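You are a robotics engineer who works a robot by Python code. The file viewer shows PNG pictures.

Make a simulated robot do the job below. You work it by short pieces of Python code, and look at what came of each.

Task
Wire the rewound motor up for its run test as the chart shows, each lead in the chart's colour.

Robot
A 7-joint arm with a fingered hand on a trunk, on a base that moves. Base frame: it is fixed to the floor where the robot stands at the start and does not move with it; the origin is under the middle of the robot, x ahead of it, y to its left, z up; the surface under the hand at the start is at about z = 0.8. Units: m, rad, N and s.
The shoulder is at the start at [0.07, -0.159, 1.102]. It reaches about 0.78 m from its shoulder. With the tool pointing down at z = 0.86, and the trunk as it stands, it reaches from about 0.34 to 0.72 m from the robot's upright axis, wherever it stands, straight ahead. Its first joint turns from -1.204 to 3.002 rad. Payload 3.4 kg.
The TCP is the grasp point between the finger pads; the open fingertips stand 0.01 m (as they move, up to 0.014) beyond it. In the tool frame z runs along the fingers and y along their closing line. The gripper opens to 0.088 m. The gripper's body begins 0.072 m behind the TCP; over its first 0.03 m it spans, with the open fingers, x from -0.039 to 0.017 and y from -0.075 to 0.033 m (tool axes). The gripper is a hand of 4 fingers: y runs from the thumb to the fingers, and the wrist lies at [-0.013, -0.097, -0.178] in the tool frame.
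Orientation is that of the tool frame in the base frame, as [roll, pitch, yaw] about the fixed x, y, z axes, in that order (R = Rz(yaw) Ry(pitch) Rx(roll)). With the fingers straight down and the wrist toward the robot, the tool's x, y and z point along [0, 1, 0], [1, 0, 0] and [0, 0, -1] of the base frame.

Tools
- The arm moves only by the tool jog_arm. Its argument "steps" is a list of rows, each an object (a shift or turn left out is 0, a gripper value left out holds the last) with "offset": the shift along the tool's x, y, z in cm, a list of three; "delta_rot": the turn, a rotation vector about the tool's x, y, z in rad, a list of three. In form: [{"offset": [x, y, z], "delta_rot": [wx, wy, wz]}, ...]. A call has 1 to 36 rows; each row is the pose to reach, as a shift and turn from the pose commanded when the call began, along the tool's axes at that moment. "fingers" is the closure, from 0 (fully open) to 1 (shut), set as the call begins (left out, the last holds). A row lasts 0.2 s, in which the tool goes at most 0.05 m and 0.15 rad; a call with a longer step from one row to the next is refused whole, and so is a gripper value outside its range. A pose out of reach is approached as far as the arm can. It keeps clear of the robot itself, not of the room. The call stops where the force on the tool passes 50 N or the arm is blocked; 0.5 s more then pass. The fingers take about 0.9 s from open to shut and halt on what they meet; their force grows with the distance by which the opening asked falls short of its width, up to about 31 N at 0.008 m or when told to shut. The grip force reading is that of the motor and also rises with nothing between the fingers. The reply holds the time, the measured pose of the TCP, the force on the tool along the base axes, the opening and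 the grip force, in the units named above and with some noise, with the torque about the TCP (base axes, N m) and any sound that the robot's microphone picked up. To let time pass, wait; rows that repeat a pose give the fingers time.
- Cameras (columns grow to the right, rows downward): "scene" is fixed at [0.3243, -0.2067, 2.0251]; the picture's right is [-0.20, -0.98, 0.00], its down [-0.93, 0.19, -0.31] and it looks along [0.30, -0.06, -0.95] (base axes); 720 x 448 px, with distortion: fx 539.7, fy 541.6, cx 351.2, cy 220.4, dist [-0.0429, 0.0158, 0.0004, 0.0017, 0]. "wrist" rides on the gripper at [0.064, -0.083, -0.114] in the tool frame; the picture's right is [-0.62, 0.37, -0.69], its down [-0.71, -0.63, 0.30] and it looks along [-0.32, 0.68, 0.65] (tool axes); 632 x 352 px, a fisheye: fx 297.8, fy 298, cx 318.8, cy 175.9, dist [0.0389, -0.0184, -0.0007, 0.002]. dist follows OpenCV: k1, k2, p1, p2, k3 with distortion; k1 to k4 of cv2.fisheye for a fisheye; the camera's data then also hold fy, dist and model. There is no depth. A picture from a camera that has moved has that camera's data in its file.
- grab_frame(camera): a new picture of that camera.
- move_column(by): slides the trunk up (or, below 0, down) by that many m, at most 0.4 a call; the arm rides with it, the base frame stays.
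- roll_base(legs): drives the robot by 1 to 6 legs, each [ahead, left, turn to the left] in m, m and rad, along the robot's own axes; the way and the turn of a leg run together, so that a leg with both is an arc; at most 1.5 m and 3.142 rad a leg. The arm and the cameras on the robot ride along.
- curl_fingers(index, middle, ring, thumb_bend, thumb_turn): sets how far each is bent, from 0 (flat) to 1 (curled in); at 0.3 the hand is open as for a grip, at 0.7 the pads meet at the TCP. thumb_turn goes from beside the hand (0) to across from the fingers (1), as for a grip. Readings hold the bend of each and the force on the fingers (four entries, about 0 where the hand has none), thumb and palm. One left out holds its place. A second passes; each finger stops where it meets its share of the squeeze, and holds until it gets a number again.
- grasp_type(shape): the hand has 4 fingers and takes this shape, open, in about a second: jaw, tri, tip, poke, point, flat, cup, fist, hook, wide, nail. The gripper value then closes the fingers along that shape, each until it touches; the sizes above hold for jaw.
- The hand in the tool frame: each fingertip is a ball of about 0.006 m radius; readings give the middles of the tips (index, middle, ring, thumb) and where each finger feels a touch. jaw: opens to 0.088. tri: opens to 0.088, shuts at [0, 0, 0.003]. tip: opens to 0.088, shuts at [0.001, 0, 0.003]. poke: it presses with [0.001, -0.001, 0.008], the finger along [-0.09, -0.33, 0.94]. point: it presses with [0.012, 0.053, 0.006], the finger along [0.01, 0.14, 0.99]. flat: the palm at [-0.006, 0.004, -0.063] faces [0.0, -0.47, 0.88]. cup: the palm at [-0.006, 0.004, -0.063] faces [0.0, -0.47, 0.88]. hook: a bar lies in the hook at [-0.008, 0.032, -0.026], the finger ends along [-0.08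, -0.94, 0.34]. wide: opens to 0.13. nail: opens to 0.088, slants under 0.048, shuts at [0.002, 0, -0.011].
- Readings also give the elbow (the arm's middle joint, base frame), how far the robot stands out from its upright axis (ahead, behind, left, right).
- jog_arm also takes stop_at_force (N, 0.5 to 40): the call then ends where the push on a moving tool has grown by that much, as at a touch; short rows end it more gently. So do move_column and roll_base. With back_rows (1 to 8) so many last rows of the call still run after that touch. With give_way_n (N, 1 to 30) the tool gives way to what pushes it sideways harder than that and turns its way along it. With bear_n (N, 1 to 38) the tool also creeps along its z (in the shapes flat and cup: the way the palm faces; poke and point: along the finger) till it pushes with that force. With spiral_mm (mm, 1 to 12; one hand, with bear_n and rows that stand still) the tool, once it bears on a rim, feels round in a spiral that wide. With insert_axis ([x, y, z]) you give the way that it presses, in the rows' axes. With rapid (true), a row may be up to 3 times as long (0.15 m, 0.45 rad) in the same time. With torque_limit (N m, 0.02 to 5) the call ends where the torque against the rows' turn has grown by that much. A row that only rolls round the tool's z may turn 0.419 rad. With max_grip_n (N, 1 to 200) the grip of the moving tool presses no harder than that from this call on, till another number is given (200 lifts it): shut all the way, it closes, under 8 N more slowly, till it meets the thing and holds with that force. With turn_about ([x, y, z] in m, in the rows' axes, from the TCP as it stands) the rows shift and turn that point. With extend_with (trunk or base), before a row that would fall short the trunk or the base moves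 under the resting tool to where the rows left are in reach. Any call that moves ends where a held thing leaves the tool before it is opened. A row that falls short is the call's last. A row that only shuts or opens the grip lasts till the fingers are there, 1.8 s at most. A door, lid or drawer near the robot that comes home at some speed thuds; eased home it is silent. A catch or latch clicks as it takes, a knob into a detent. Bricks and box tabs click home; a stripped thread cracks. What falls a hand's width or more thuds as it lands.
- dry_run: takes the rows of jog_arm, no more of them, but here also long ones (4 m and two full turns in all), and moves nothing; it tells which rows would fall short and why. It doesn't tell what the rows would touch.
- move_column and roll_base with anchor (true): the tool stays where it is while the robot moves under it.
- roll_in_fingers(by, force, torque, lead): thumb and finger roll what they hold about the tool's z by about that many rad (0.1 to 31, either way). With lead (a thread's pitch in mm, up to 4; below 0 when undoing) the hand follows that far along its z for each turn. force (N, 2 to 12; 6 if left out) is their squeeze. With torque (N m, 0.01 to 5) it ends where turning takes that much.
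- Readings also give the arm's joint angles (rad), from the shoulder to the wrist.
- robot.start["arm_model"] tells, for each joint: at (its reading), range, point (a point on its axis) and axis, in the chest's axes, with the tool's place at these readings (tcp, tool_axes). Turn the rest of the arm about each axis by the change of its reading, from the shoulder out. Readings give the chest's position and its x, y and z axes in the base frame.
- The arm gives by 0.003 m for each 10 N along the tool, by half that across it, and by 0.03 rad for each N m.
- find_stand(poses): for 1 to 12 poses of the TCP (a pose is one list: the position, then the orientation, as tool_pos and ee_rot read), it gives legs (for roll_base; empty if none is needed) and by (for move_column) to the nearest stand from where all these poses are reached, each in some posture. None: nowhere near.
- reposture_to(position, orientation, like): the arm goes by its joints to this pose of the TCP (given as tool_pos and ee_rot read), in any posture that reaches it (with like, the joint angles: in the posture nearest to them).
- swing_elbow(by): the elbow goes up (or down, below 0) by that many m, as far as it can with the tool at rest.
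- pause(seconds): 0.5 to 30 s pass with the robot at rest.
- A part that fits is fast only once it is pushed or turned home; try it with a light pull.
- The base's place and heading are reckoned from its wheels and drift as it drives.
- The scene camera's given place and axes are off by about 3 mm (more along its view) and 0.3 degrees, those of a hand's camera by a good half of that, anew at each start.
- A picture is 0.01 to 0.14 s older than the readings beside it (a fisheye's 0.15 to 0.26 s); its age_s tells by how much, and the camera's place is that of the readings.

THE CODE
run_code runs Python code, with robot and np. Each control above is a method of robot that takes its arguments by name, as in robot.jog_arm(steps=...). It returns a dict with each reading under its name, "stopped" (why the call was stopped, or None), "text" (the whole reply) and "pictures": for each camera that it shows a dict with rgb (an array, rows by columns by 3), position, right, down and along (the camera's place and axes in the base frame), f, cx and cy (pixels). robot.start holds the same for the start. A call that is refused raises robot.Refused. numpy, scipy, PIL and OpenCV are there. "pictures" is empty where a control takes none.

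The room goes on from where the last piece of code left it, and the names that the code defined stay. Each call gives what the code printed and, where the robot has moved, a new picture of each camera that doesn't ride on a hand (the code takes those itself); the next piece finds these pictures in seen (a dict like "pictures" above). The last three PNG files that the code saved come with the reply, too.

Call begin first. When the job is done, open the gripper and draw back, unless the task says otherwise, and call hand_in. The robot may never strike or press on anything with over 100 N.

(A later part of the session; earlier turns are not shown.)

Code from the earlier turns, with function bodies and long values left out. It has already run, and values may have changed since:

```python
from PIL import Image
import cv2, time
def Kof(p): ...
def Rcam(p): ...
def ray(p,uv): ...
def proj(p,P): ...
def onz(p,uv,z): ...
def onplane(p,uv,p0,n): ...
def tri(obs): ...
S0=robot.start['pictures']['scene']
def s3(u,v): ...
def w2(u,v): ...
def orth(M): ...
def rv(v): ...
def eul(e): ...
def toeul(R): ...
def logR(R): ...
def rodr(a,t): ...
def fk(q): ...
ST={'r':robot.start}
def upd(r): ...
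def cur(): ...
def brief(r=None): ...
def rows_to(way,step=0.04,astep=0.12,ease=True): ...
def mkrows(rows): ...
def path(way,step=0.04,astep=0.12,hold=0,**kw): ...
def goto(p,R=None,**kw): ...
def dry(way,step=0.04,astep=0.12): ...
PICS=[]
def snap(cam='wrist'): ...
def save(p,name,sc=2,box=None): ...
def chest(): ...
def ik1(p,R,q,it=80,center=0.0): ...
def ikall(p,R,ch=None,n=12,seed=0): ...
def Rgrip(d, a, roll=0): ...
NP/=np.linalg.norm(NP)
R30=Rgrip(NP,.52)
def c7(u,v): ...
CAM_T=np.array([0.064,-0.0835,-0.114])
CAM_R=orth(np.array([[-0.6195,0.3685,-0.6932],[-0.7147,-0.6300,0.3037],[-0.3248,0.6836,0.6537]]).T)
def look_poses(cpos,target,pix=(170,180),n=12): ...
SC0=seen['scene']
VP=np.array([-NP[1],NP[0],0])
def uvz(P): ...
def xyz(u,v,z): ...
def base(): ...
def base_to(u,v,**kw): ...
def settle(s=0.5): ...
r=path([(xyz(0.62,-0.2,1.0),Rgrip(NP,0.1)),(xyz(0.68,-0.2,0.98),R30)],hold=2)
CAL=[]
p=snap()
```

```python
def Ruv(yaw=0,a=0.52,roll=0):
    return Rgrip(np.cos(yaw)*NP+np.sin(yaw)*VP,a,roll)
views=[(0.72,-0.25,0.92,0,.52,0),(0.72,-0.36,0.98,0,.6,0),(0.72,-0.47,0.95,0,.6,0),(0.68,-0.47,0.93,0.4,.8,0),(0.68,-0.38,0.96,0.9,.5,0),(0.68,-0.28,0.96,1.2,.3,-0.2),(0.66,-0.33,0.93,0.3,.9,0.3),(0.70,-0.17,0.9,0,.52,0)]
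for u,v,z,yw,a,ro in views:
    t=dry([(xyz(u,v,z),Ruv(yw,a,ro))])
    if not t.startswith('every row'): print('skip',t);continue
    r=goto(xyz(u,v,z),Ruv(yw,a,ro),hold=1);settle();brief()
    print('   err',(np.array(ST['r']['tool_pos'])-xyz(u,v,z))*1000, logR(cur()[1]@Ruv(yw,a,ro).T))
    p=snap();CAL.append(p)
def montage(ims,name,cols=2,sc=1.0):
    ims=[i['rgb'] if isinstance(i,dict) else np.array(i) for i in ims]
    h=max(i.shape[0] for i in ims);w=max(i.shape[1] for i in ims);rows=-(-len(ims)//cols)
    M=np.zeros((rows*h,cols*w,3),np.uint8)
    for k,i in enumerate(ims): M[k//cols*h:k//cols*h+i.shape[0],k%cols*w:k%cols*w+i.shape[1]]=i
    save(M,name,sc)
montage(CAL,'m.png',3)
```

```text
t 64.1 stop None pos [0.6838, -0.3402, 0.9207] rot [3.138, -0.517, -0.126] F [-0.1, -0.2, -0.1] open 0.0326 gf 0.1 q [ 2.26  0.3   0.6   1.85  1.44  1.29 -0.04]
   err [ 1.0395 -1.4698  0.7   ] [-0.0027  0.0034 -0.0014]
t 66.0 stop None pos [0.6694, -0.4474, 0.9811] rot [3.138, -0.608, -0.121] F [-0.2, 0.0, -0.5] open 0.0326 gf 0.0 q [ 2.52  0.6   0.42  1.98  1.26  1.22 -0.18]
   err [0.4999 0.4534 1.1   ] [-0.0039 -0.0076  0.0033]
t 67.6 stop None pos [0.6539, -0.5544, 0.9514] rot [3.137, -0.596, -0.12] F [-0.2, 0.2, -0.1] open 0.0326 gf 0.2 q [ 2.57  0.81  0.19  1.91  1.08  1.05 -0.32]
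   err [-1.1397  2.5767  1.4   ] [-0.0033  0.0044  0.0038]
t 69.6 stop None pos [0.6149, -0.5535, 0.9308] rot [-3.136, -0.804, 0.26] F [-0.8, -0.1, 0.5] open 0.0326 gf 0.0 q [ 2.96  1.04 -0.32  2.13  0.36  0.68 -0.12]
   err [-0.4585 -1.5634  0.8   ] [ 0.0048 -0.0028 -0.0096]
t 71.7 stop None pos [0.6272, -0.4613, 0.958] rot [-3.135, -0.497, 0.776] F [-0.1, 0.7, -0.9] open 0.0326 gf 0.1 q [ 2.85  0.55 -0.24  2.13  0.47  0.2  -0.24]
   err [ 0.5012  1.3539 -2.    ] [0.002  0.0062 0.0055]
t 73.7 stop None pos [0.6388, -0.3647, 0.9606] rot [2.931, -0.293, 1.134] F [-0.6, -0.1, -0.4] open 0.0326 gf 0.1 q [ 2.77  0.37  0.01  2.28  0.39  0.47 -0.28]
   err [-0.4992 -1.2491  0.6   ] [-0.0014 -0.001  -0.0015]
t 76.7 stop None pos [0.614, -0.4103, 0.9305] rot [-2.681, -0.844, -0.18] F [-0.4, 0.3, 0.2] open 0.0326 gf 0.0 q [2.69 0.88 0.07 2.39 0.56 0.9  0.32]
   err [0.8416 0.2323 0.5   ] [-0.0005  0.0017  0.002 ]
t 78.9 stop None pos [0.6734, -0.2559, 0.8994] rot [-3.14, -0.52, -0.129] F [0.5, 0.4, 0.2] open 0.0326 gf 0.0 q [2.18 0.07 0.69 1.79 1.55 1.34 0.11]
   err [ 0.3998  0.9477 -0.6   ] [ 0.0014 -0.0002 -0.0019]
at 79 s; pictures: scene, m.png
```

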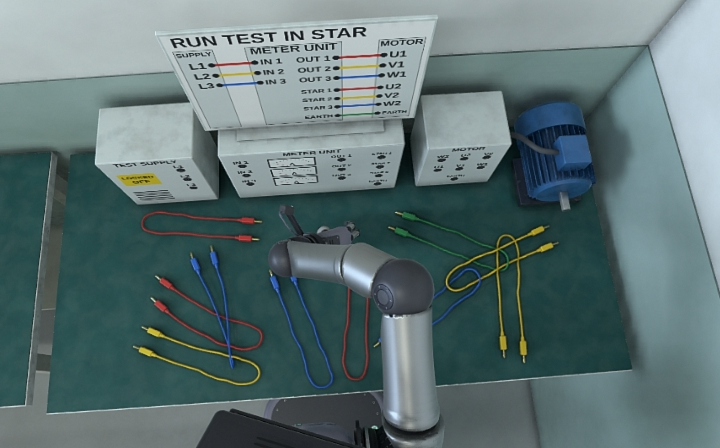

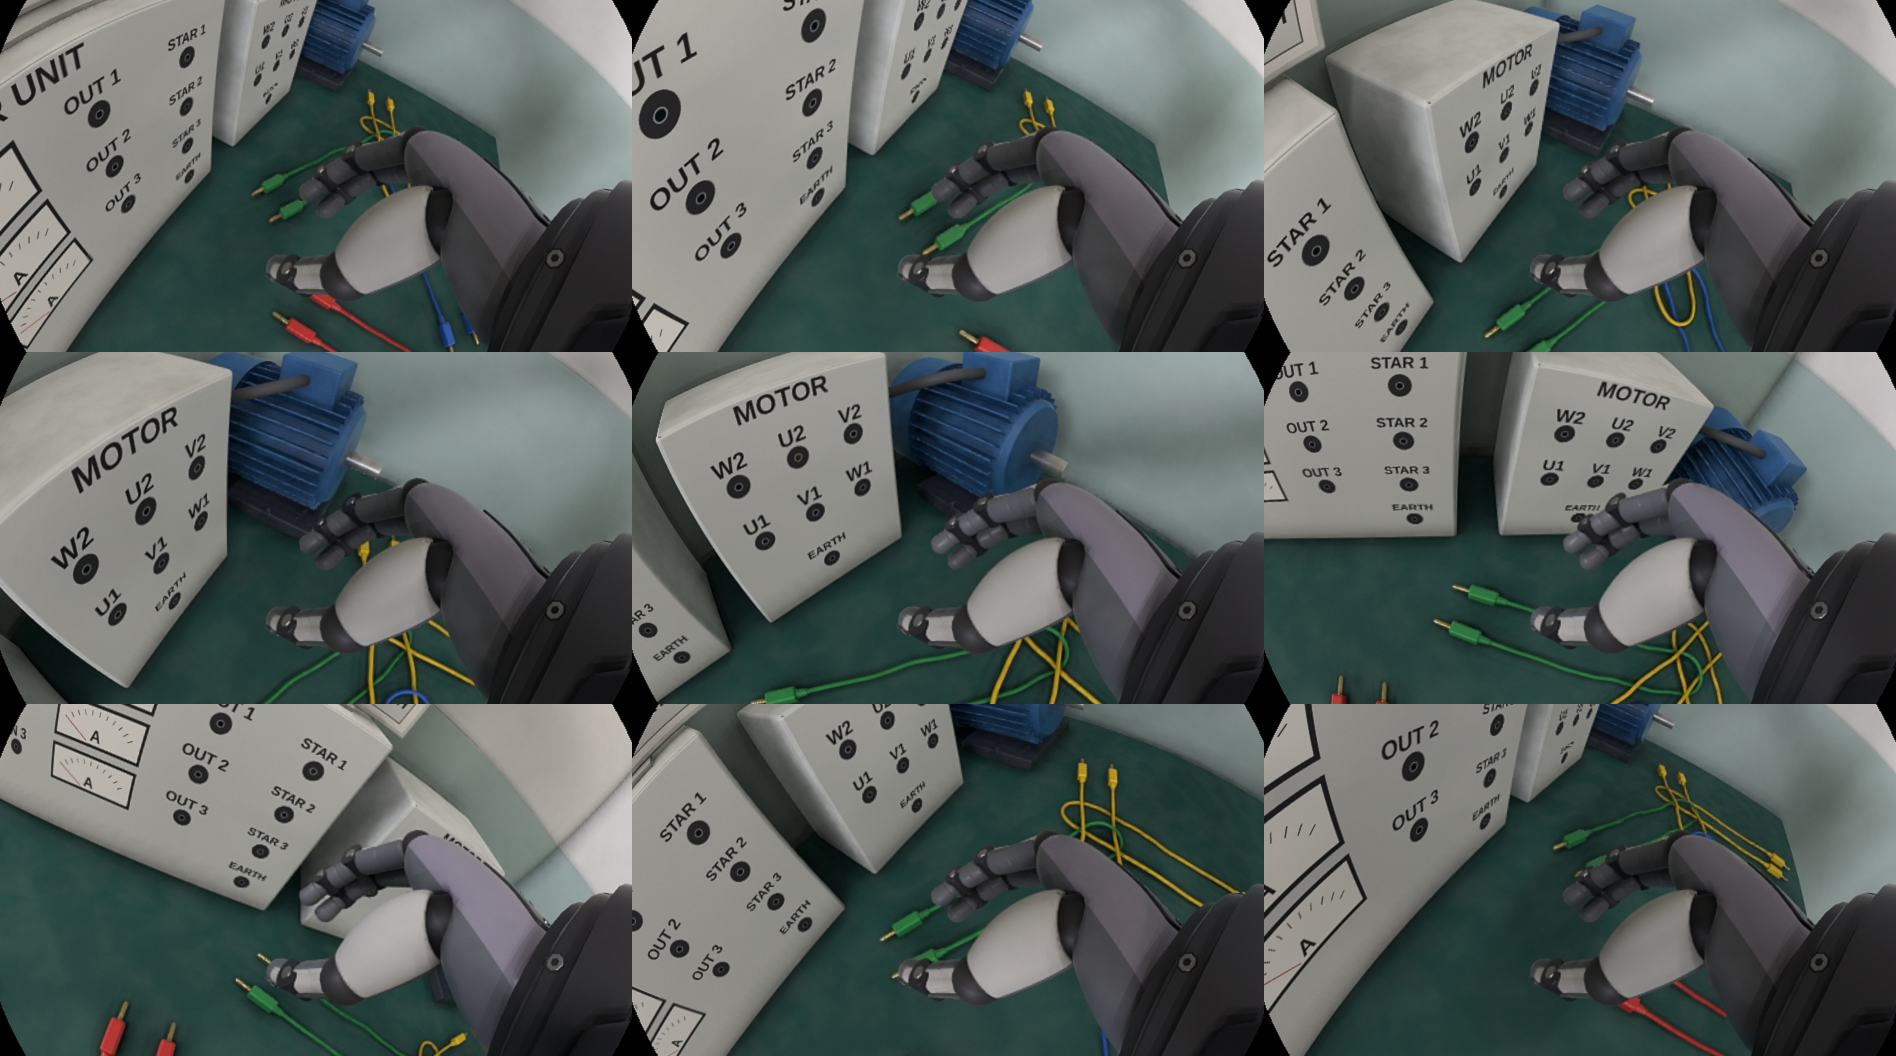

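```python
from scipy import ndimage as ndi
from scipy.optimize import least_squares
man={'OUT1':[(0,(99,113)),(1,(28,114)),(5,(34,39))],'OUT2':[(0,(114,166)),(1,(68,197)),(5,(48,91))],'OUT3':[(0,(128,204)),(1,(99,245)),(5,(63,134))],
'STAR1':[(0,(187,57)),(2,(51,249)),(5,(135,33))],'STAR2':[(0,(186,106)),(2,(90,288)),(5,(139,88))],'STAR3':[(0,(187,145)),(2,(117,311)),(5,(145,132))],'EARTH':[(0,(189,176)),(5,(151,166)),(7,(173,220))],
'W2':[(3,(86,217)),(4,(106,134)),(5,(300,81))],'U2':[(3,(146,159)),(4,(166,105)),(5,(351,88))],'V2':[(3,(197,115)),(4,(221,81)),(5,(394,93))],
'U1':[(3,(117,262)),(4,(133,188)),(5,(285,127))],'V1':[(3,(161,211)),(4,(183,159)),(5,(331,129))],'W1':[(3,(201,168)),(4,(230,135)),(5,(371,132))],'MEARTH':[(3,(174,249)),(4,(200,205)),(7,(285,101))]}
SOCK={}
for k,o in man.items():
    X,e=tri([(CAL[i],np.array(uv,float)) for i,uv in o]); SOCK[k]=X; print(k,uvz(X),np.abs(e).max())
def rectify(p,c,e1,e2,half=0.016,res=0.0002):
    n=int(round(half/res)); g=np.arange(-n,n+1)*res
    P=np.array(c)+g[None,:,None]*np.array(e1)+g[:,None,None]*np.array(e2)
    uv=proj(p,P).astype(np.float32)
    return cv2.remap(p['rgb'],uv[...,0],uv[...,1],cv2.INTER_CUBIC),g
ZD=np.array([0,0,-1.])
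def find_socket(p,X,half=0.02,dbg=False):
    uv=proj(p,X)
    if not(6<uv[0]<626 and 6<uv[1]<346): return None
    im,g=rectify(p,X,-VP,ZD,half); gr=im.astype(float).mean(2)
    hi=np.percentile(gr,80); lo=np.percentile(gr,4)
    m=ndi.binary_fill_holes(gr<(hi+lo)/2)
    m=ndi.binary_opening(m,structure=cv2.getStructuringElement(cv2.MORPH_ELLIPSE,(21,21)))
    L,n=ndi.label(m); best=None
    for i in range(1,n+1):
        yy,xx=np.nonzero(L==i); rad=np.sqrt(len(yy)/np.pi)*0.0002
        cx,cy=g[xx].mean(),g[yy].mean(); rr=np.hypot(g[xx]-cx,g[yy]-cy).max()
        if 0.006<rad<0.011 and rr<rad*1.15:
            if best is None or np.hypot(cx,cy)<np.hypot(*best[:2]): best=(cx,cy,rad,rr/rad)
    if best is None: return None
    Y=X-VP*best[0]+ZD*best[1]
    return proj(p,Y),Y,best[2]
OBS=[]
for i,p in enumerate(CAL):
    for k,X in SOCK.items():
        d=(X-p['position']);d/=np.linalg.norm(d)
        if d@NP<0.3: continue
        f=find_socket(p,X)
        if f: OBS.append((i,k,f[0],f[2]))
print(len(OBS),np.mean([o[3] for o in OBS]),np.std([o[3] for o in OBS]))
names=list(SOCK)
def adj(p,x,src):
    q=dict(p)
    if src=='cam': c,Rc=p['position'],Rcam(p)
    else: t,R=p['tool']; c,Rc=t+R@CAM_T,R@CAM_R
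    q['position']=c+Rc@x[:3]; Rn=Rc@rv(x[3:6]); q['right'],q['down'],q['along']=Rn.T
    return q
for src in('cam','tool'):
    def res(x):
        cs=[adj(p,x,src) for p in CAL]; X=x[6:].reshape(-1,3)
        return np.concatenate([proj(cs[i],X[names.index(k)])-uv for i,k,uv,_ in OBS])
    s=least_squares(res,np.r_[np.zeros(6),np.array([SOCK[k] for k in names]).ravel()],loss='soft_l1',f_scale=0.5,x_scale=0.001)
    print(src,s.x[:6],'rms',np.sqrt(np.mean(s.fun**2)),np.abs(s.fun).max())
    print(np.c_[uvz(s.x[6:].reshape(-1,3))])
    if src=='cam': SOL=s
```

```text
OUT1 [ 0.8218 -0.1913  0.9861] 0.7
OUT2 [ 0.8221 -0.1913  0.9358] 1.1
OUT3 [ 0.8219 -0.1916  0.8851] 1.1
STAR1 [ 0.8209 -0.2765  0.9864] 0.8
STAR2 [ 0.821  -0.2765  0.9366] 1.1
STAR3 [ 0.8215 -0.277   0.8861] 0.9
EARTH [ 0.822  -0.2773  0.8355] 1.0
W2 [ 0.8199 -0.4107  0.9515] 3.2
U2 [ 0.8206 -0.4612  0.9504] 2.6
V2 [ 0.8211 -0.5115  0.9511] 2.3
U1 [ 0.8205 -0.4112  0.8961] 2.6
V1 [ 0.8203 -0.4609  0.8967] 2.5
W1 [ 0.8211 -0.5115  0.8956] 1.3
MEARTH [ 0.8196 -0.4609  0.8373] 2.1
89 0.008895276820393707 0.000161429680357544
cam [-0.0005 -0.0007  0.0006 -0.0065 -0.0035  0.0025] rms 0.6900857202661339 3.1088824643400557
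[[ 0.8224 -0.1912  0.9857]
 [ 0.8223 -0.191   0.9355]
 [ 0.8222 -0.1908  0.8855]
 [ 0.8216 -0.2761  0.9857]
 [ 0.8219 -0.2759  0.9355]
 [ 0.8221 -0.2758  0.8851]
 [ 0.8222 -0.2757  0.8349]
 [ 0.8211 -0.4101  0.9507]
 [ 0.8212 -0.46    0.9503]
 [ 0.8217 -0.511   0.9493]
 [ 0.8216 -0.4104  0.8952]
 [ 0.8214 -0.46    0.8952]
 [ 0.8214 -0.5102  0.895 ]
 [ 0.8212 -0.4593  0.8359]]
tool [-0.0001 -0.0004 -0.0013 -0.0043 -0.0054  0.0032] rms 0.6070693494475282 2.382424651742042
[[ 0.821  -0.19    0.9865]
 [ 0.8214 -0.1898  0.9367]
 [ 0.8217 -0.1897  0.8866]
 [ 0.8212 -0.2747  0.9865]
 [ 0.8216 -0.2746  0.9364]
 [ 0.822  -0.2746  0.8862]
 [ 0.8223 -0.2746  0.8359]
 [ 0.8216 -0.4099  0.9511]
 [ 0.8219 -0.4602  0.9507]
 [ 0.8228 -0.5115  0.9497]
 [ 0.8222 -0.4101  0.8956]
 [ 0.8226 -0.4606  0.8949]
 [ 0.8228 -0.5113  0.8946]
 [ 0.8229 -0.4607  0.8345]]
at 79 s; pictures: none, as the robot has not moved
```

```python
XCAL=np.array([-0.0003,-0.0005,-0.0003,-0.0054,-0.0044,0.0028])
cl=uvz(onz(SC0,(500,260),0.81));print(cl)
ims=[]
for u,v,z,yw,a in [(0.60,-0.53,0.87,0,.3),(0.56,-0.50,0.87,0.5,.3)]:
    goto(cur()[0]+[0,0,0.03]);r=goto(xyz(u,v,z),Ruv(yw,a),hold=1);settle();brief()
    ims.append(snap())
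save(ims[0],'w1.png',3.5,(100,50,450,352));save(ims[1],'w2.png',3.5,(100,50,450,352))
```

```text
[ 0.6177 -0.5296  0.81  ]
t 82.6 stop None pos [0.5272, -0.6028, 0.8705] rot [3.14, -0.308, -0.126] F [-0.3, -0.5, -0.6] open 0.0326 gf 0.1 q [ 2.74  0.85 -0.26  2.07  1.05  0.92 -0.43]
t 85.3 stop None pos [0.493, -0.5649, 0.87] rot [3.139, -0.304, 0.372] F [-1.0, -0.2, -0.1] open 0.0326 gf 0.1 q [ 2.92  0.7  -0.6   2.29  0.44  0.55 -0.26]
at 85 s; pictures: scene, w1.png, w2.png
```

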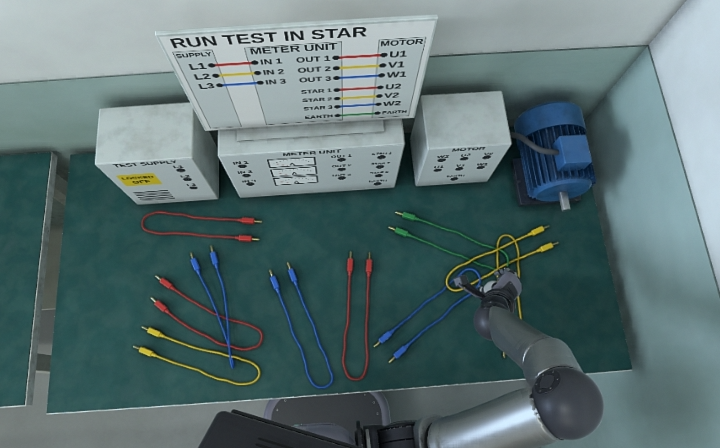

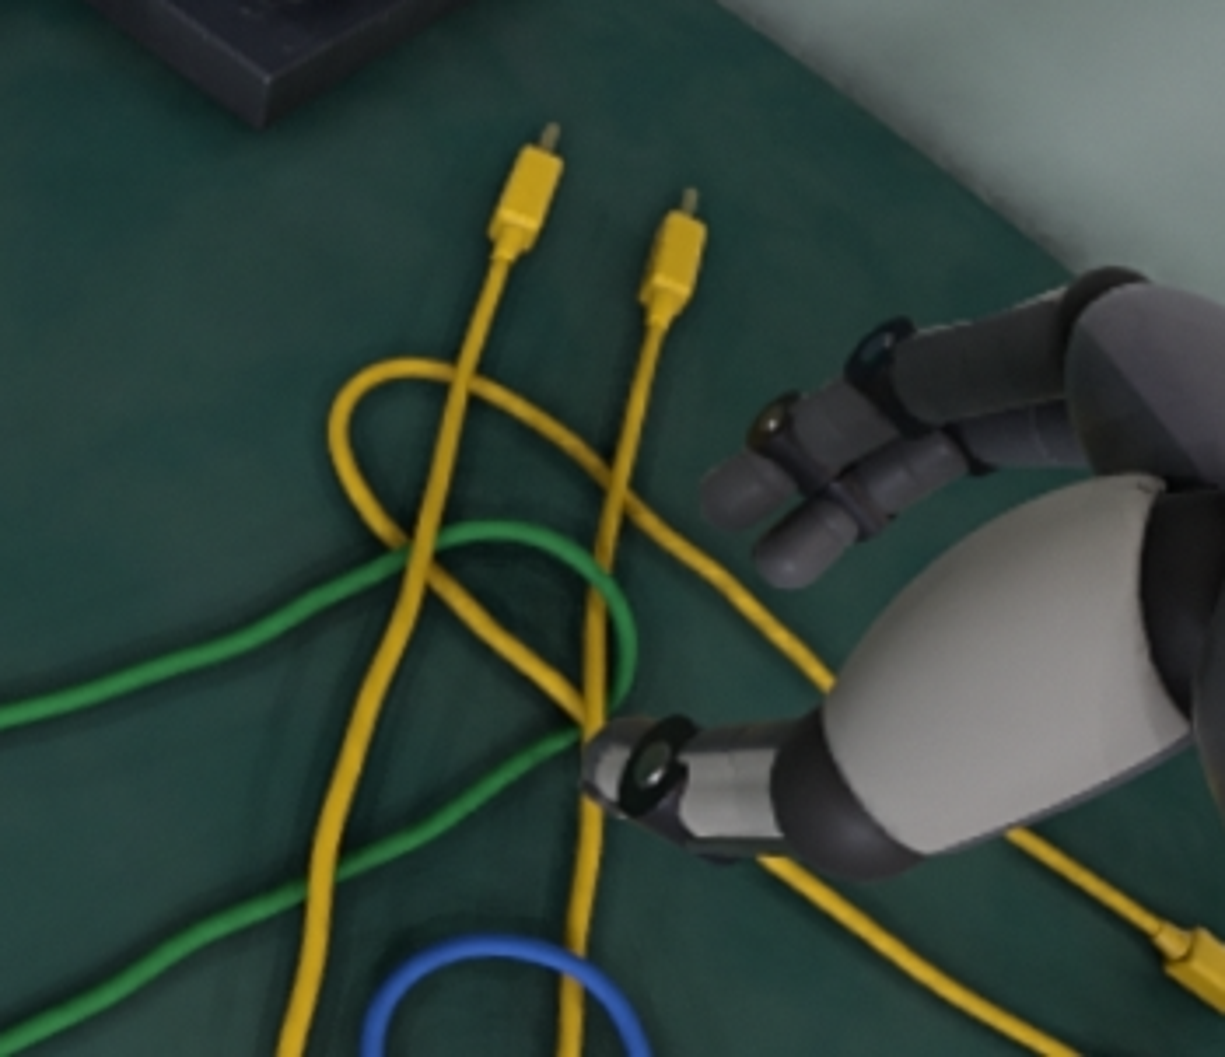

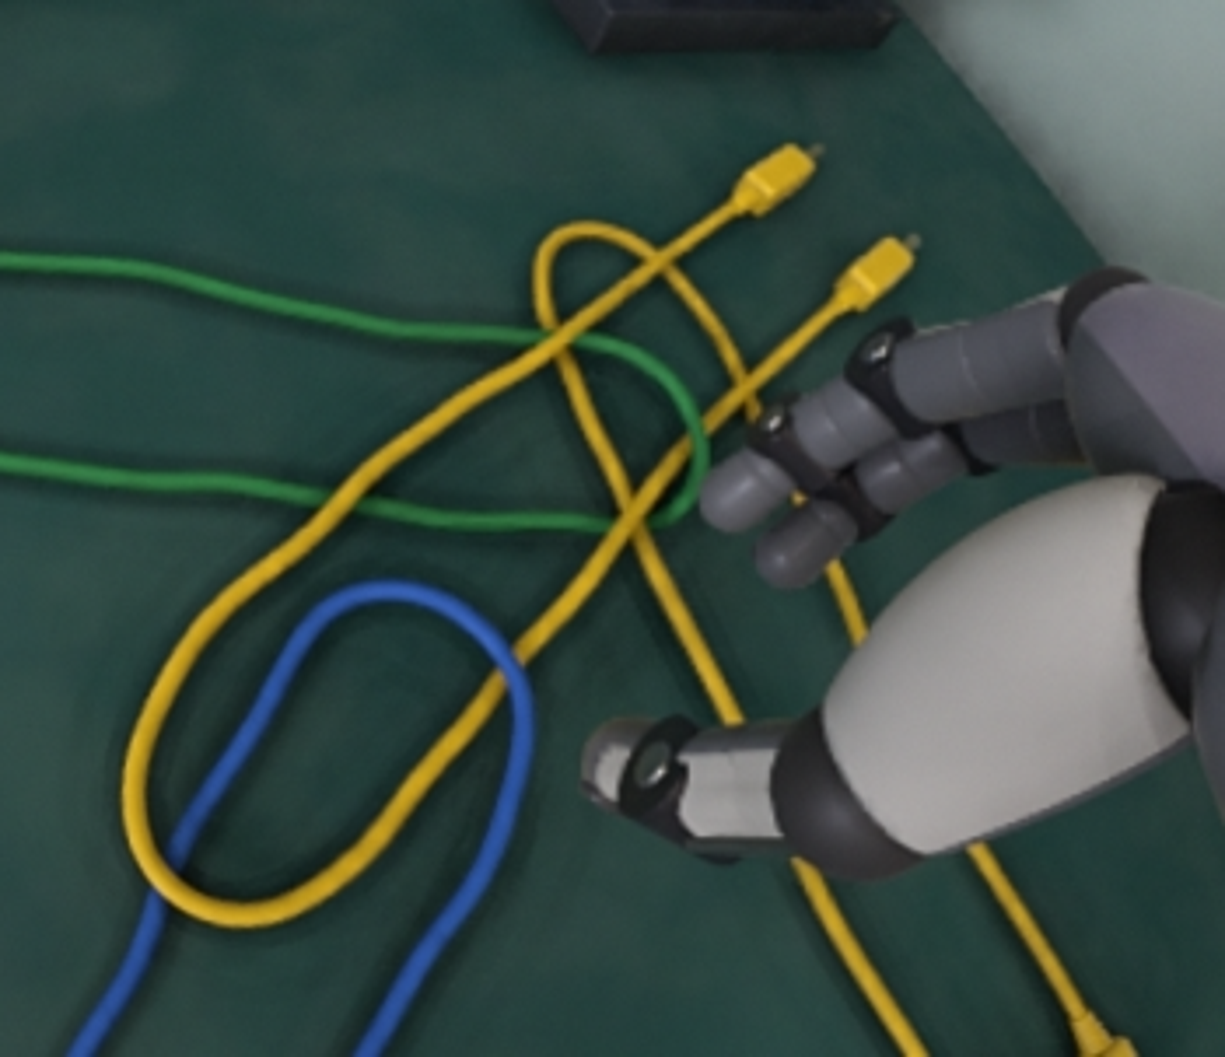

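```python
AT=0.55
goto(cur()[0]+[0,0,0.04]);r=goto(xyz(0.72,-0.15,0.86),Ruv(0.8,AT),hold=1,fingers=0.7);settle();brief()
r=goto(xyz(0.72,-0.15,0.83),Ruv(0.8,AT),hold=1);settle();brief()
r=goto(xyz(0.72,-0.15,0.80),Ruv(0.8,AT),step=0.002,stop_at_force=2.5);print(r['text'])
r=settle();t,R=cur();print(r['mean force'],r['finger forces'],[ (t+R@np.array(f))[2] for f in r['fingertips']])
p=snap();save(p,'w1.png')
r=goto(cur()[0]+[0,0,0.04]);brief()
```

```text
t 89.8 stop None pos [0.694, -0.2411, 0.8607] rot [-3.138, -0.548, 0.674] F [-0.7, -0.5, -0.4] open 0.0261 gf 0.0 q [2.26 0.1  0.4  2.   0.78 0.75 0.12]
t 91.2 stop None pos [0.6961, -0.2386, 0.8273] rot [3.137, -0.551, 0.678] F [-0.1, 0.0, 0.9] open 0.0261 gf 0.0 q [2.14 0.09 0.39 1.95 0.7  0.8  0.18]
STOPPED: stopped in row 10: the force on the tool changed by as much as was asked; the commanded pose now lies on the row's line, as far along as the tool got
t: 93.6
tool_pos: [0.696, -0.2379, 0.8142]
ee_rot: [3.135, -0.553, 0.679]
contact_force: [0.8, 0.1, 1.6]
moment: [-0.01, -0.07, -0.01]
opening: 0.0261
gripper_force: 0.0
shape: tri
bend: [0.58, 0.58, 0.95, 0.58, 1.0]
finger forces: [0.1, 1.7, 0.0, 0.0, 0.0, 0.0]
fingertips: [[0.0073, 0.0199, 0.0031], [-0.0071, 0.0196, 0.0033], [-0.0206, -0.006, -0.0463], [0.0001, -0.0201, 0.0021]]
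touch: [-, [-0.0117, 0.0166, 0.0095], -, -]
joint angles: [2.096, 0.082, 0.393, 1.927, 0.665, 0.817, 0.202]
elbow: [0.4634, -0.3314, 1.2212]
joints allow a turn about the tool's z of: [5.236, -4.014]
trunk travel left (down, up): [-0.724, 0.116]
robot x, y, heading: [0.1667, -0.1194, -0.122]
stands out: [0.573, 0.25, 0.242, 0.252]
chest position: [0.1643, -0.1214, 1.1021]
chest axes: [[0.9918, -0.1277, -0.0006], [0.1277, 0.9918, 0.0006], [0.0005, -0.0007, 1.0]]
stopped in row 10: the force on the tool changed by as much as was asked; the commanded pose now lies on the row's line, as far along as the tool got
[0.22, 0.36, 1.37] [0.0, 0.7, 0.0, 0.0, 0.0, 0.1] [np.float64(0.8152585291573264), np.float64(0.8075479881082763), np.float64(0.8426388580612356), np.float64(0.8121845198955346)]
t 95.0 stop None pos [0.6942, -0.2387, 0.8539] rot [3.137, -0.553, 0.678] F [0.6, -0.3, 0.8] open 0.0273 gf 0.0 q [2.23 0.09 0.4  1.99 0.75 0.77 0.14]
at 95 s; pictures: scene, w1.png
```

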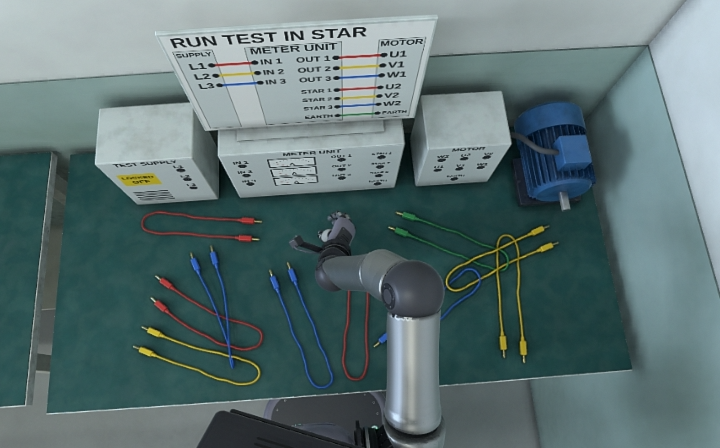

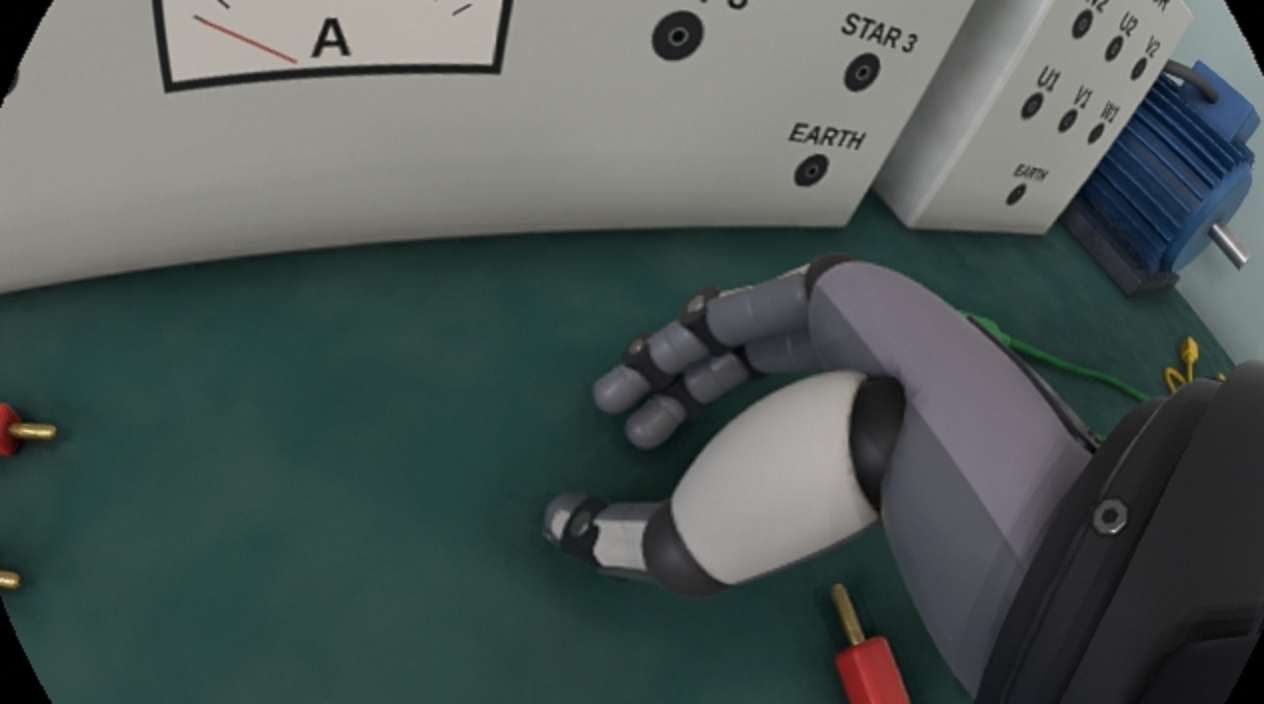

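```python
ZT=0.800
def fixcam(p):
    if p.get('fixed') or p['model']!='fisheye': return p
    q=dict(p); t,R=p['tool']
    c=0.5*(p['position']+t+R@CAM_T); Rc=orth(Rcam(p)+R@CAM_R)
    q['position']=c+Rc@XCAL[:3]; q['right'],q['down'],q['along']=(Rc@rv(XCAL[3:6])).T; q['fixed']=True
    return q
DIM=dict(L=0.030,h=0.006,Lp=0.018,rp=0.002,Lc=0.012,rc=0.004,rc2=0.0027,ch=0.001)
def plug_parts(D=None):
    D=D or DIM; L,h,ch=D['L'],D['h'],D['ch']
    body=[]
    for x,sx in((0,-1),(-L,1)):
        for sy in(-1,1):
            for sz in(-1,1):
                body+=[(x,sy*(h-ch),sz*(h-ch)),(x+sx*ch,sy*h,sz*(h-ch)),(x+sx*ch,sy*(h-ch),sz*h)]
    a=np.arange(12)*np.pi/6
    ring=lambda x,r:[(x,r*np.cos(t),r*np.sin(t)) for t in a]
    cone=ring(-L,D['rc'])+ring(-L-D['Lc'],D['rc2'])
    pin=ring(0,D['rp'])+ring(D['Lp']-0.002,D['rp'])+ring(D['Lp'],D['rp']*0.45)
    return np.array(body),np.array(cone),np.array(pin)
def hull(uv):
    idx=cv2.convexHull(uv.astype(np.float32),returnPoints=False).ravel(); return uv[idx]
def sdf(poly,XY):
    e=np.roll(poly,-1,0)-poly; l=np.linalg.norm(e,axis=1); k=l>1e-3; n=np.c_[e[k,1],-e[k,0]]/l[k,None]; pp=poly[k]
    if np.mean(np.sum((poly.mean(0)-pp)*n,1))>0: n=-n
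    return (XY@n.T-np.sum(pp*n,1)).max(1)
def score(rgb,col):
    f=rgb.astype(float);R,G,B=f[...,0],f[...,1],f[...,2]
    if col=='red': return R-1.35*G+0.2*(G-B)*0-5
    if col=='yellow': return np.minimum(R,G)-1.6*B
    if col=='blue': return B-0.5*(G+R)-10
    if col=='green': return G-0.3*R-0.9*B
    if col=='brass': return R-B
def Rplug(yaw,pitch=0,roll=0): return rv([0,0,yaw])@rv([0,-pitch,0])@rv([roll,0,0])
def overlay(p,o,Rp,sc=6,half=55,D=None,extra=None):
    c=proj(p,o+Rp@[-0.008,0,0]); x0,y0=int(c[0]-half),int(c[1]-half)
    im=np.array(Image.fromarray(p['rgb']).crop((x0,y0,x0+2*half,y0+2*half)).resize((2*half*sc,2*half*sc),Image.BICUBIC))
    for part in plug_parts(D):
        h=hull(proj(p,o+part@Rp.T)); pts=((h-[x0,y0]+.5)*sc-.5)
        cv2.polylines(im,[np.round(pts*16).astype(np.int32)],True,(255,255,255),1,cv2.LINE_AA,4)
    for X in (extra or []):
        q=(proj(p,X)-[x0,y0]+.5)*sc-.5; cv2.drawMarker(im,(int(round(q[0])),int(round(q[1]))),(255,0,255),cv2.MARKER_CROSS,12,1)
    return im
def plug_data(p,o,Rp,col,margin=7,occ=None):
    body,cone,pin=[hull(proj(p,o+part@Rp.T)) for part in plug_parts()]
    al=np.vstack([body,cone,pin]); x0,y0=np.maximum(np.floor(al.min(0)-margin).astype(int),0); x1,y1=np.minimum(np.ceil(al.max(0)+margin).astype(int),[p['rgb'].shape[1]-1,p['rgb'].shape[0]-1])
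    yy,xx=np.mgrid[y0:y1+1,x0:x1+1]; XY=np.c_[xx.ravel(),yy.ravel()].astype(float)
    db,dc,dp=sdf(body,XY),sdf(cone,XY),sdf(pin,XY)
    keep=np.minimum(np.minimum(db,dc),dp)<margin
    cab=hull(proj(p,o+np.array([(x,y,z) for x in(-DIM['L']-0.008,-DIM['L']-0.04) for y in(-.005,.005) for z in(-.005,.005)])@Rp.T))
    keep&=(sdf(cab,XY)>0)|(db<0)
    if occ is not None: keep&=~occ[yy.ravel(),xx.ravel()]
    XY=XY[keep];db,dc,dp=db[keep],dc[keep],dp[keep]; px=p['rgb'][XY[:,1].astype(int),XY[:,0].astype(int)]
    s=score(px,col); out=np.minimum(np.minimum(db,dc),dp)>2
    lo=np.median(s[out]); hi=np.percentile(s[db<0],40); s=np.clip((s-lo)/(hi-lo),0,1)
    b=score(px,'brass'); near=(dp<margin)&(db>1.5)
    if near.sum()>10 and ((dp<0)&near).sum()>3:
        lo=np.median(b[near&(dp>1.5)]); hi=np.percentile(b[near],85); b=np.clip((b-lo)/max(hi-lo,10),0,1)
    else: near[:]=False
    mb=(db<margin)|(dc<margin)
    if col in('yellow','red'): mb&=(dp>1.5)|(db<0)
    return dict(p=p,XY=XY,s=s,b=b,near=near,mb=mb)
def plug_res(d,o,Rp,D=None):
    body,cone,pin=[hull(proj(d['p'],o+part@Rp.T)) for part in plug_parts(D)]
    XY=d['XY'][d['mb']]; sg=lambda x:1/(1+np.exp(np.clip(x/0.45,-30,30)))
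    r1=sg(np.minimum(sdf(body,XY),sdf(cone,XY)))-d['s'][d['mb']]
    r2=sg(sdf(pin,d['XY'][d['near']]))-d['b'][d['near']]
    return np.r_[r1,r2]
# green G1 in several calibration views
for nm,(i,a,b) in dict(G1=(5,(188,235),(233,248)),G2=(5,(170,269),(217,283))).items():
    p=fixcam(CAL[i]);print(nm,uvz(onz(p,a,.806)),uvz(onz(p,b,.806)))
def init_from(p,tip,back,z=None):
    z=z or ZT+DIM['h']; a,b=onz(p,tip,z),onz(p,back,z); d=(a-b)/np.linalg.norm(a-b)
    return np.r_[a-d*DIM['Lp'],np.arctan2(d[1],d[0])]
x=init_from(fixcam(CAL[5]),(188,235),(233,248));print(x)
montage([overlay(fixcam(CAL[i]),x[:3],Rplug(x[3]),half=35) for i in (0,2,5,7,8)]+[overlay(fixcam(CAL[4]),x[:3],Rplug(x[3]),half=35)],'m.png',3)
```

```text
G1 [ 0.7557 -0.3135  0.806 ] [ 0.7382 -0.3585  0.806 ]
G2 [ 0.7201 -0.2939  0.806 ] [ 0.7029 -0.3383  0.806 ]
[ 0.7016 -0.422   0.806   1.075 ]
at 95 s; pictures: m.png
```

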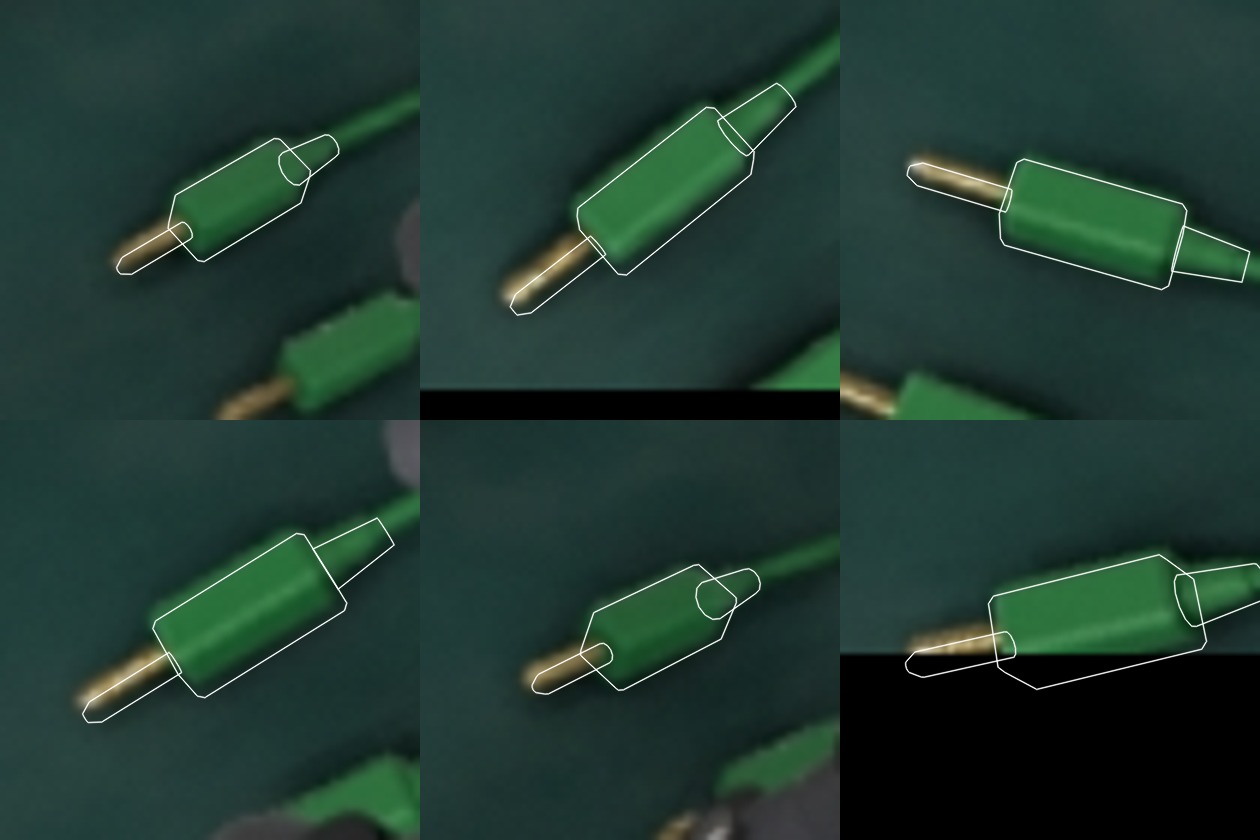

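```python
def fit_table(p,x0,col,occ=None,free=False,n=2):
    x=np.array(x0,float)
    for it in range(n):
        d=plug_data(p,np.r_[x[:2],ZT+DIM['h']],Rplug(x[3]),col,occ=occ)
        s=least_squares(lambda y:plug_res(d,np.r_[y[:2],ZT+DIM['h']],Rplug(y[2])),[x[0],x[1],x[3]],x_scale=[.001,.001,.05],diff_step=None,loss='soft_l1',f_scale=0.3)
        x=np.r_[s.x[:2],ZT+DIM['h'],s.x[2]]
    return x,np.sqrt(np.mean(s.fun**2))
items=[]
for i in (2,5,7):
    p=fixcam(CAL[i]); xx,e=fit_table(p,x,'green'); items.append((p,xx,'green')); print(xx,e)
for p,tip,back,col in [(PICS[4],(260,210),(312,245),'red'),(PICS[3],(230,283),(274,312),'red'),(PICS[3],(437,344),(425,303),'blue'),(CAL[0],(272,313),(313,339),'red')]:
    p=fixcam(p); xx,e=fit_table(p,init_from(p,tip,back),col); items.append((p,xx,col)); print(xx,e)
ds=[plug_data(p,xx[:3],Rplug(xx[3]),col) for p,xx,col in items]
keys=['L','h','Lp','rp','rc','ch']
def resD(y):
    D=dict(DIM); D.update(zip(keys,y[:6]))
    return np.concatenate([plug_res(d,np.r_[y[6+3*i:8+3*i],ZT+D['h']],Rplug(y[8+3*i]),D) for i,d in enumerate(ds)])
y0=np.r_[[DIM[k] for k in keys],np.concatenate([xx[[0,1,3]] for _,xx,_ in items])]
s=least_squares(resD,y0,x_scale=np.r_[[.001]*6,[.001,.001,.05]*len(items)],loss='soft_l1',f_scale=0.3)
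print(dict(zip(keys,np.round(s.x[:6]*1000,2))))
D=dict(DIM); D.update(zip(keys,s.x[:6]))
montage([overlay(items[i][0],np.r_[s.x[6+3*i:8+3*i],ZT+D['h']],Rplug(s.x[8+3*i]),half=45,sc=5,D=D) for i in range(1,7)],'m.png',3)
```

```text
[ 0.7033 -0.4228  0.806   1.056 ] 0.12000440079723973
[ 0.703  -0.4223  0.806   1.0517] 0.11987143109892462
[ 0.7041 -0.4229  0.806   1.0569] 0.11757651002619038
[ 0.6106 -0.3224  0.806  -0.2591] 0.09872320015548187
[ 0.6219 -0.2791  0.806  -0.2559] 0.11444997599510082
[ 0.4223 -0.3052  0.806   2.0491] 0.11178520789222889
[ 0.6203 -0.2777  0.806  -0.2538] 0.1183070928338005
{'L': np.float64(30.35), 'h': np.float64(6.13), 'Lp': np.float64(18.16), 'rp': np.float64(3.03), 'rc': np.float64(4.12), 'ch': np.float64(1.97)}
at 95 s; pictures: m.png
```

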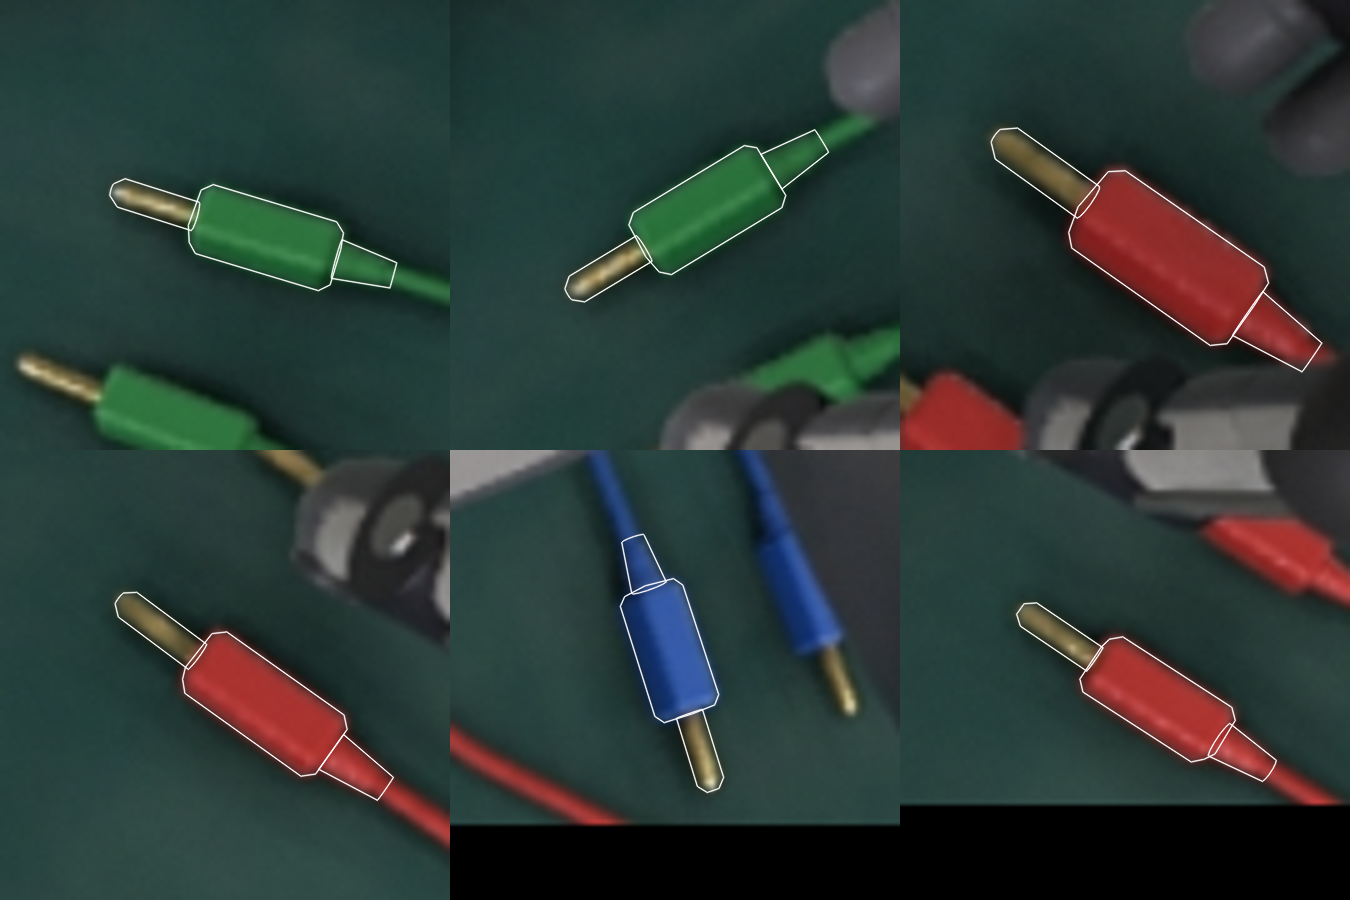

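```python
DIM.update(L=0.0303,h=0.0061,Lp=0.0181,rp=0.0028,ch=0.0018)
def hand_mask(p,col=None,dil=2):
    f=cv2.GaussianBlur(p['rgb'],(0,0),0.7).astype(float);R,G,B=f[...,0],f[...,1],f[...,2]
    mx=f.max(2);mn=f.min(2)
    m=((mx-mn)<0.22*mx+6)&((G-R)<0.12*G+2)
    m=ndi.binary_opening(m,np.ones((4,4)))
    return ndi.binary_dilation(m,iterations=dil)
def grasp_pose(x,a,s=0.020,roll=0):
    d=np.array([np.cos(x[3]),np.sin(x[3]),0]); R=Rgrip(d,a,roll)
    tips=np.array([x[0],x[1],ZT+0.0075+0.007*np.sin(a)])-d*s
    return tips-R@[0,0,0.003],R
x=np.array([0.6106,-0.3224,0.806,-0.2591])
g,Rg=grasp_pose(x,0.47)
r=path([(cur()[0]+[0,0,0.02],None),(g+[0,0,0.035],Rg)],hold=1,fingers=0.62);settle();brief()
p=fixcam(snap()); occ=hand_mask(p)
x,e=fit_table(p,x,'red',occ=occ,n=3);print(x,e)
q=dict(p);q['rgb']=p['rgb'].copy();q['rgb'][occ]//=2
montage([overlay(p,x[:3],Rplug(x[3])),overlay(q,x[:3],Rplug(x[3]))],'m.png')
```

```text
t 97.7 stop None pos [0.5911, -0.3164, 0.8496] rot [3.138, -0.464, -0.258] F [-0.3, 0.5, -0.4] open 0.0327 gf 0.0 q [2.26 0.04 0.47 2.07 1.59 1.15 0.37]
[ 0.6102 -0.3217  0.8061 -0.2539] 0.18887715923820136
at 98 s; pictures: scene, m.png
```

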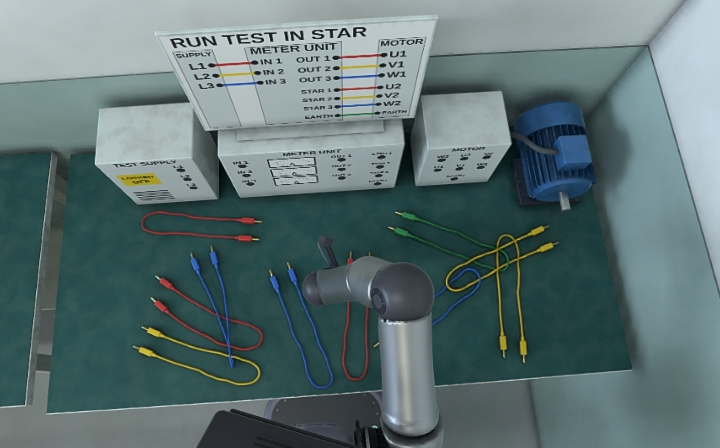

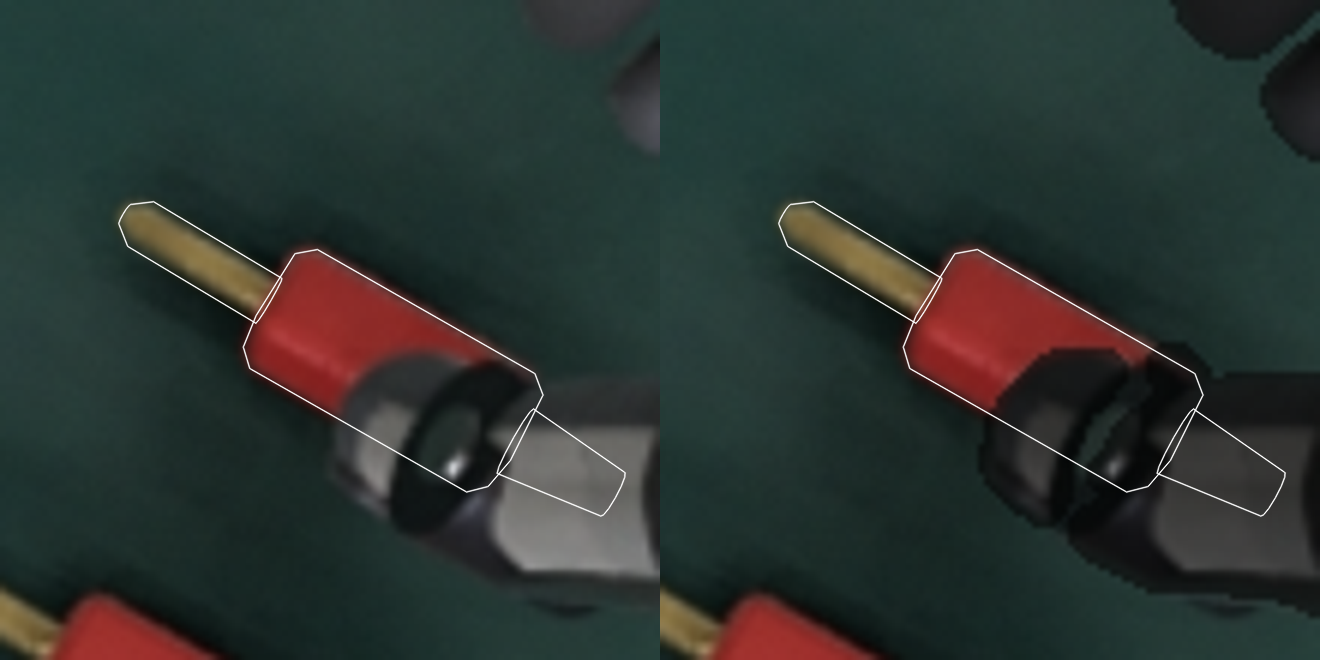

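```python
def hand_mask(p,col=None,dil=2):
    f=cv2.GaussianBlur(p['rgb'],(0,0),0.7).astype(float);R,G,B=f[...,0],f[...,1],f[...,2]
    mx=f.max(2);mn=f.min(2)
    m=((mx-mn)<0.22*mx+6)&((G-R)<0.12*G+2)
    m=ndi.binary_opening(m,np.ones((4,4)))
    vivid=(mx-mn)>0.5*mx+10
    m=m|(ndi.binary_closing(m,iterations=5)&~vivid)
    return ndi.binary_dilation(m,iterations=dil)
def grip(f,n=3,**kw): return upd(robot.jog_arm(steps=[{'offset':[0,0,0]}]*n,fingers=f,**kw))
def hand():
    r=ST['r']; print('open',r['opening'],'gf',r['gripper_force'],'ff',r['finger forces'],'tips',np.round(np.array(r['fingertips'])[[0,1,3]]*1000,1).tolist(),'touch',r.get('touch'),'F',r.get('mean force',r['contact_force']))
def crop(p,sc=5,box=(230,170,370,290)):
    return np.array(Image.fromarray(p['rgb']).crop(box).resize(((box[2]-box[0])*sc,(box[3]-box[1])*sc),Image.BICUBIC))
g,Rg=grasp_pose(x,0.47)
r=goto(g+[0,0,0.008],Rg,hold=2);brief()
r=goto(g-[0,0,0.005],Rg,step=0.0015,stop_at_force=2.0);brief();hand();print(g)
p1=snap()
r=grip(0.8);hand()
r=grip(1.0,5);hand()
p2=snap()
r=goto(cur()[0]+[0,0,0.03],step=0.008,hold=2);settle();hand()
p3=snap()
montage([crop(p1),crop(p2),crop(p3)],'m.png',3)
```

```text
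t 98.7 stop None pos [0.588, -0.3145, 0.8206] rot [-3.133, -0.473, -0.263] F [0.3, 0.1, 0.1] open 0.0327 gf 0.2 q [2.17 0.01 0.44 2.04 1.53 1.12 0.45]
STOPPED: stopped in row 8: the force on the tool changed by as much as was asked; the commanded pose now lies on the row's line, as far along as the tool got
t 100.7 stop stopped in row 8: the force on the tool changed by as much as was asked; the commanded pose now lies on the row's line, as far along as the tool got pos [0.5902, -0.3168, 0.8142] rot [-3.141, -0.47, -0.253] F [0.5, 0.6, -0.6] open 0.0332 gf 0.1 q [2.15 0.   0.43 2.03 1.52 1.12 0.45]
open 0.0332 gf 0.1 ff [0.0, 0.2, 0.0, 0.1, 0.1, 0.0] tips [[7.2, 23.0, 2.6], [-7.3, 23.7, 3.0], [-0.4, -22.7, 1.6]] touch None F [0.5, 0.6, -0.6]
[ 0.5895 -0.3163  0.8133]
open 0.0181 gf 0.1 ff [0.1, 0.0, 0.0, 0.0, 0.0, 0.0] tips [[6.8, 15.3, 3.4], [-8.2, 14.3, 2.8], [-0.8, -16.4, 3.0]] touch None F [0.09, 0.09, 0.25]
open 0.0058 gf 31.2 ff [14.0, 17.8, 0.0, 0.0, 30.0, 0.0] tips [[7.6, 8.5, 2.7], [-7.4, 10.6, 3.3], [2.5, -6.1, 1.6]] touch [[0.0084, 0.0091, 0.0079], [-0.0068, 0.0078, 0.0032], None, [0.0014, -0.0032, 0.0021]] F [-0.53, -0.56, 2.59]
open 0.0041 gf 16.9 ff [0.0, 9.6, 0.0, 0.0, 12.6, 0.0] tips [[5.1, -1.7, 0.6], [-5.5, 7.7, 2.4], [-0.3, -5.1, 1.0]] touch [None, [-0.0056, 0.005, 0.0039], None, [-0.0039, -0.0052, 0.0059]] F [0.06, 0.21, -0.34]
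at 106 s; pictures: scene
```

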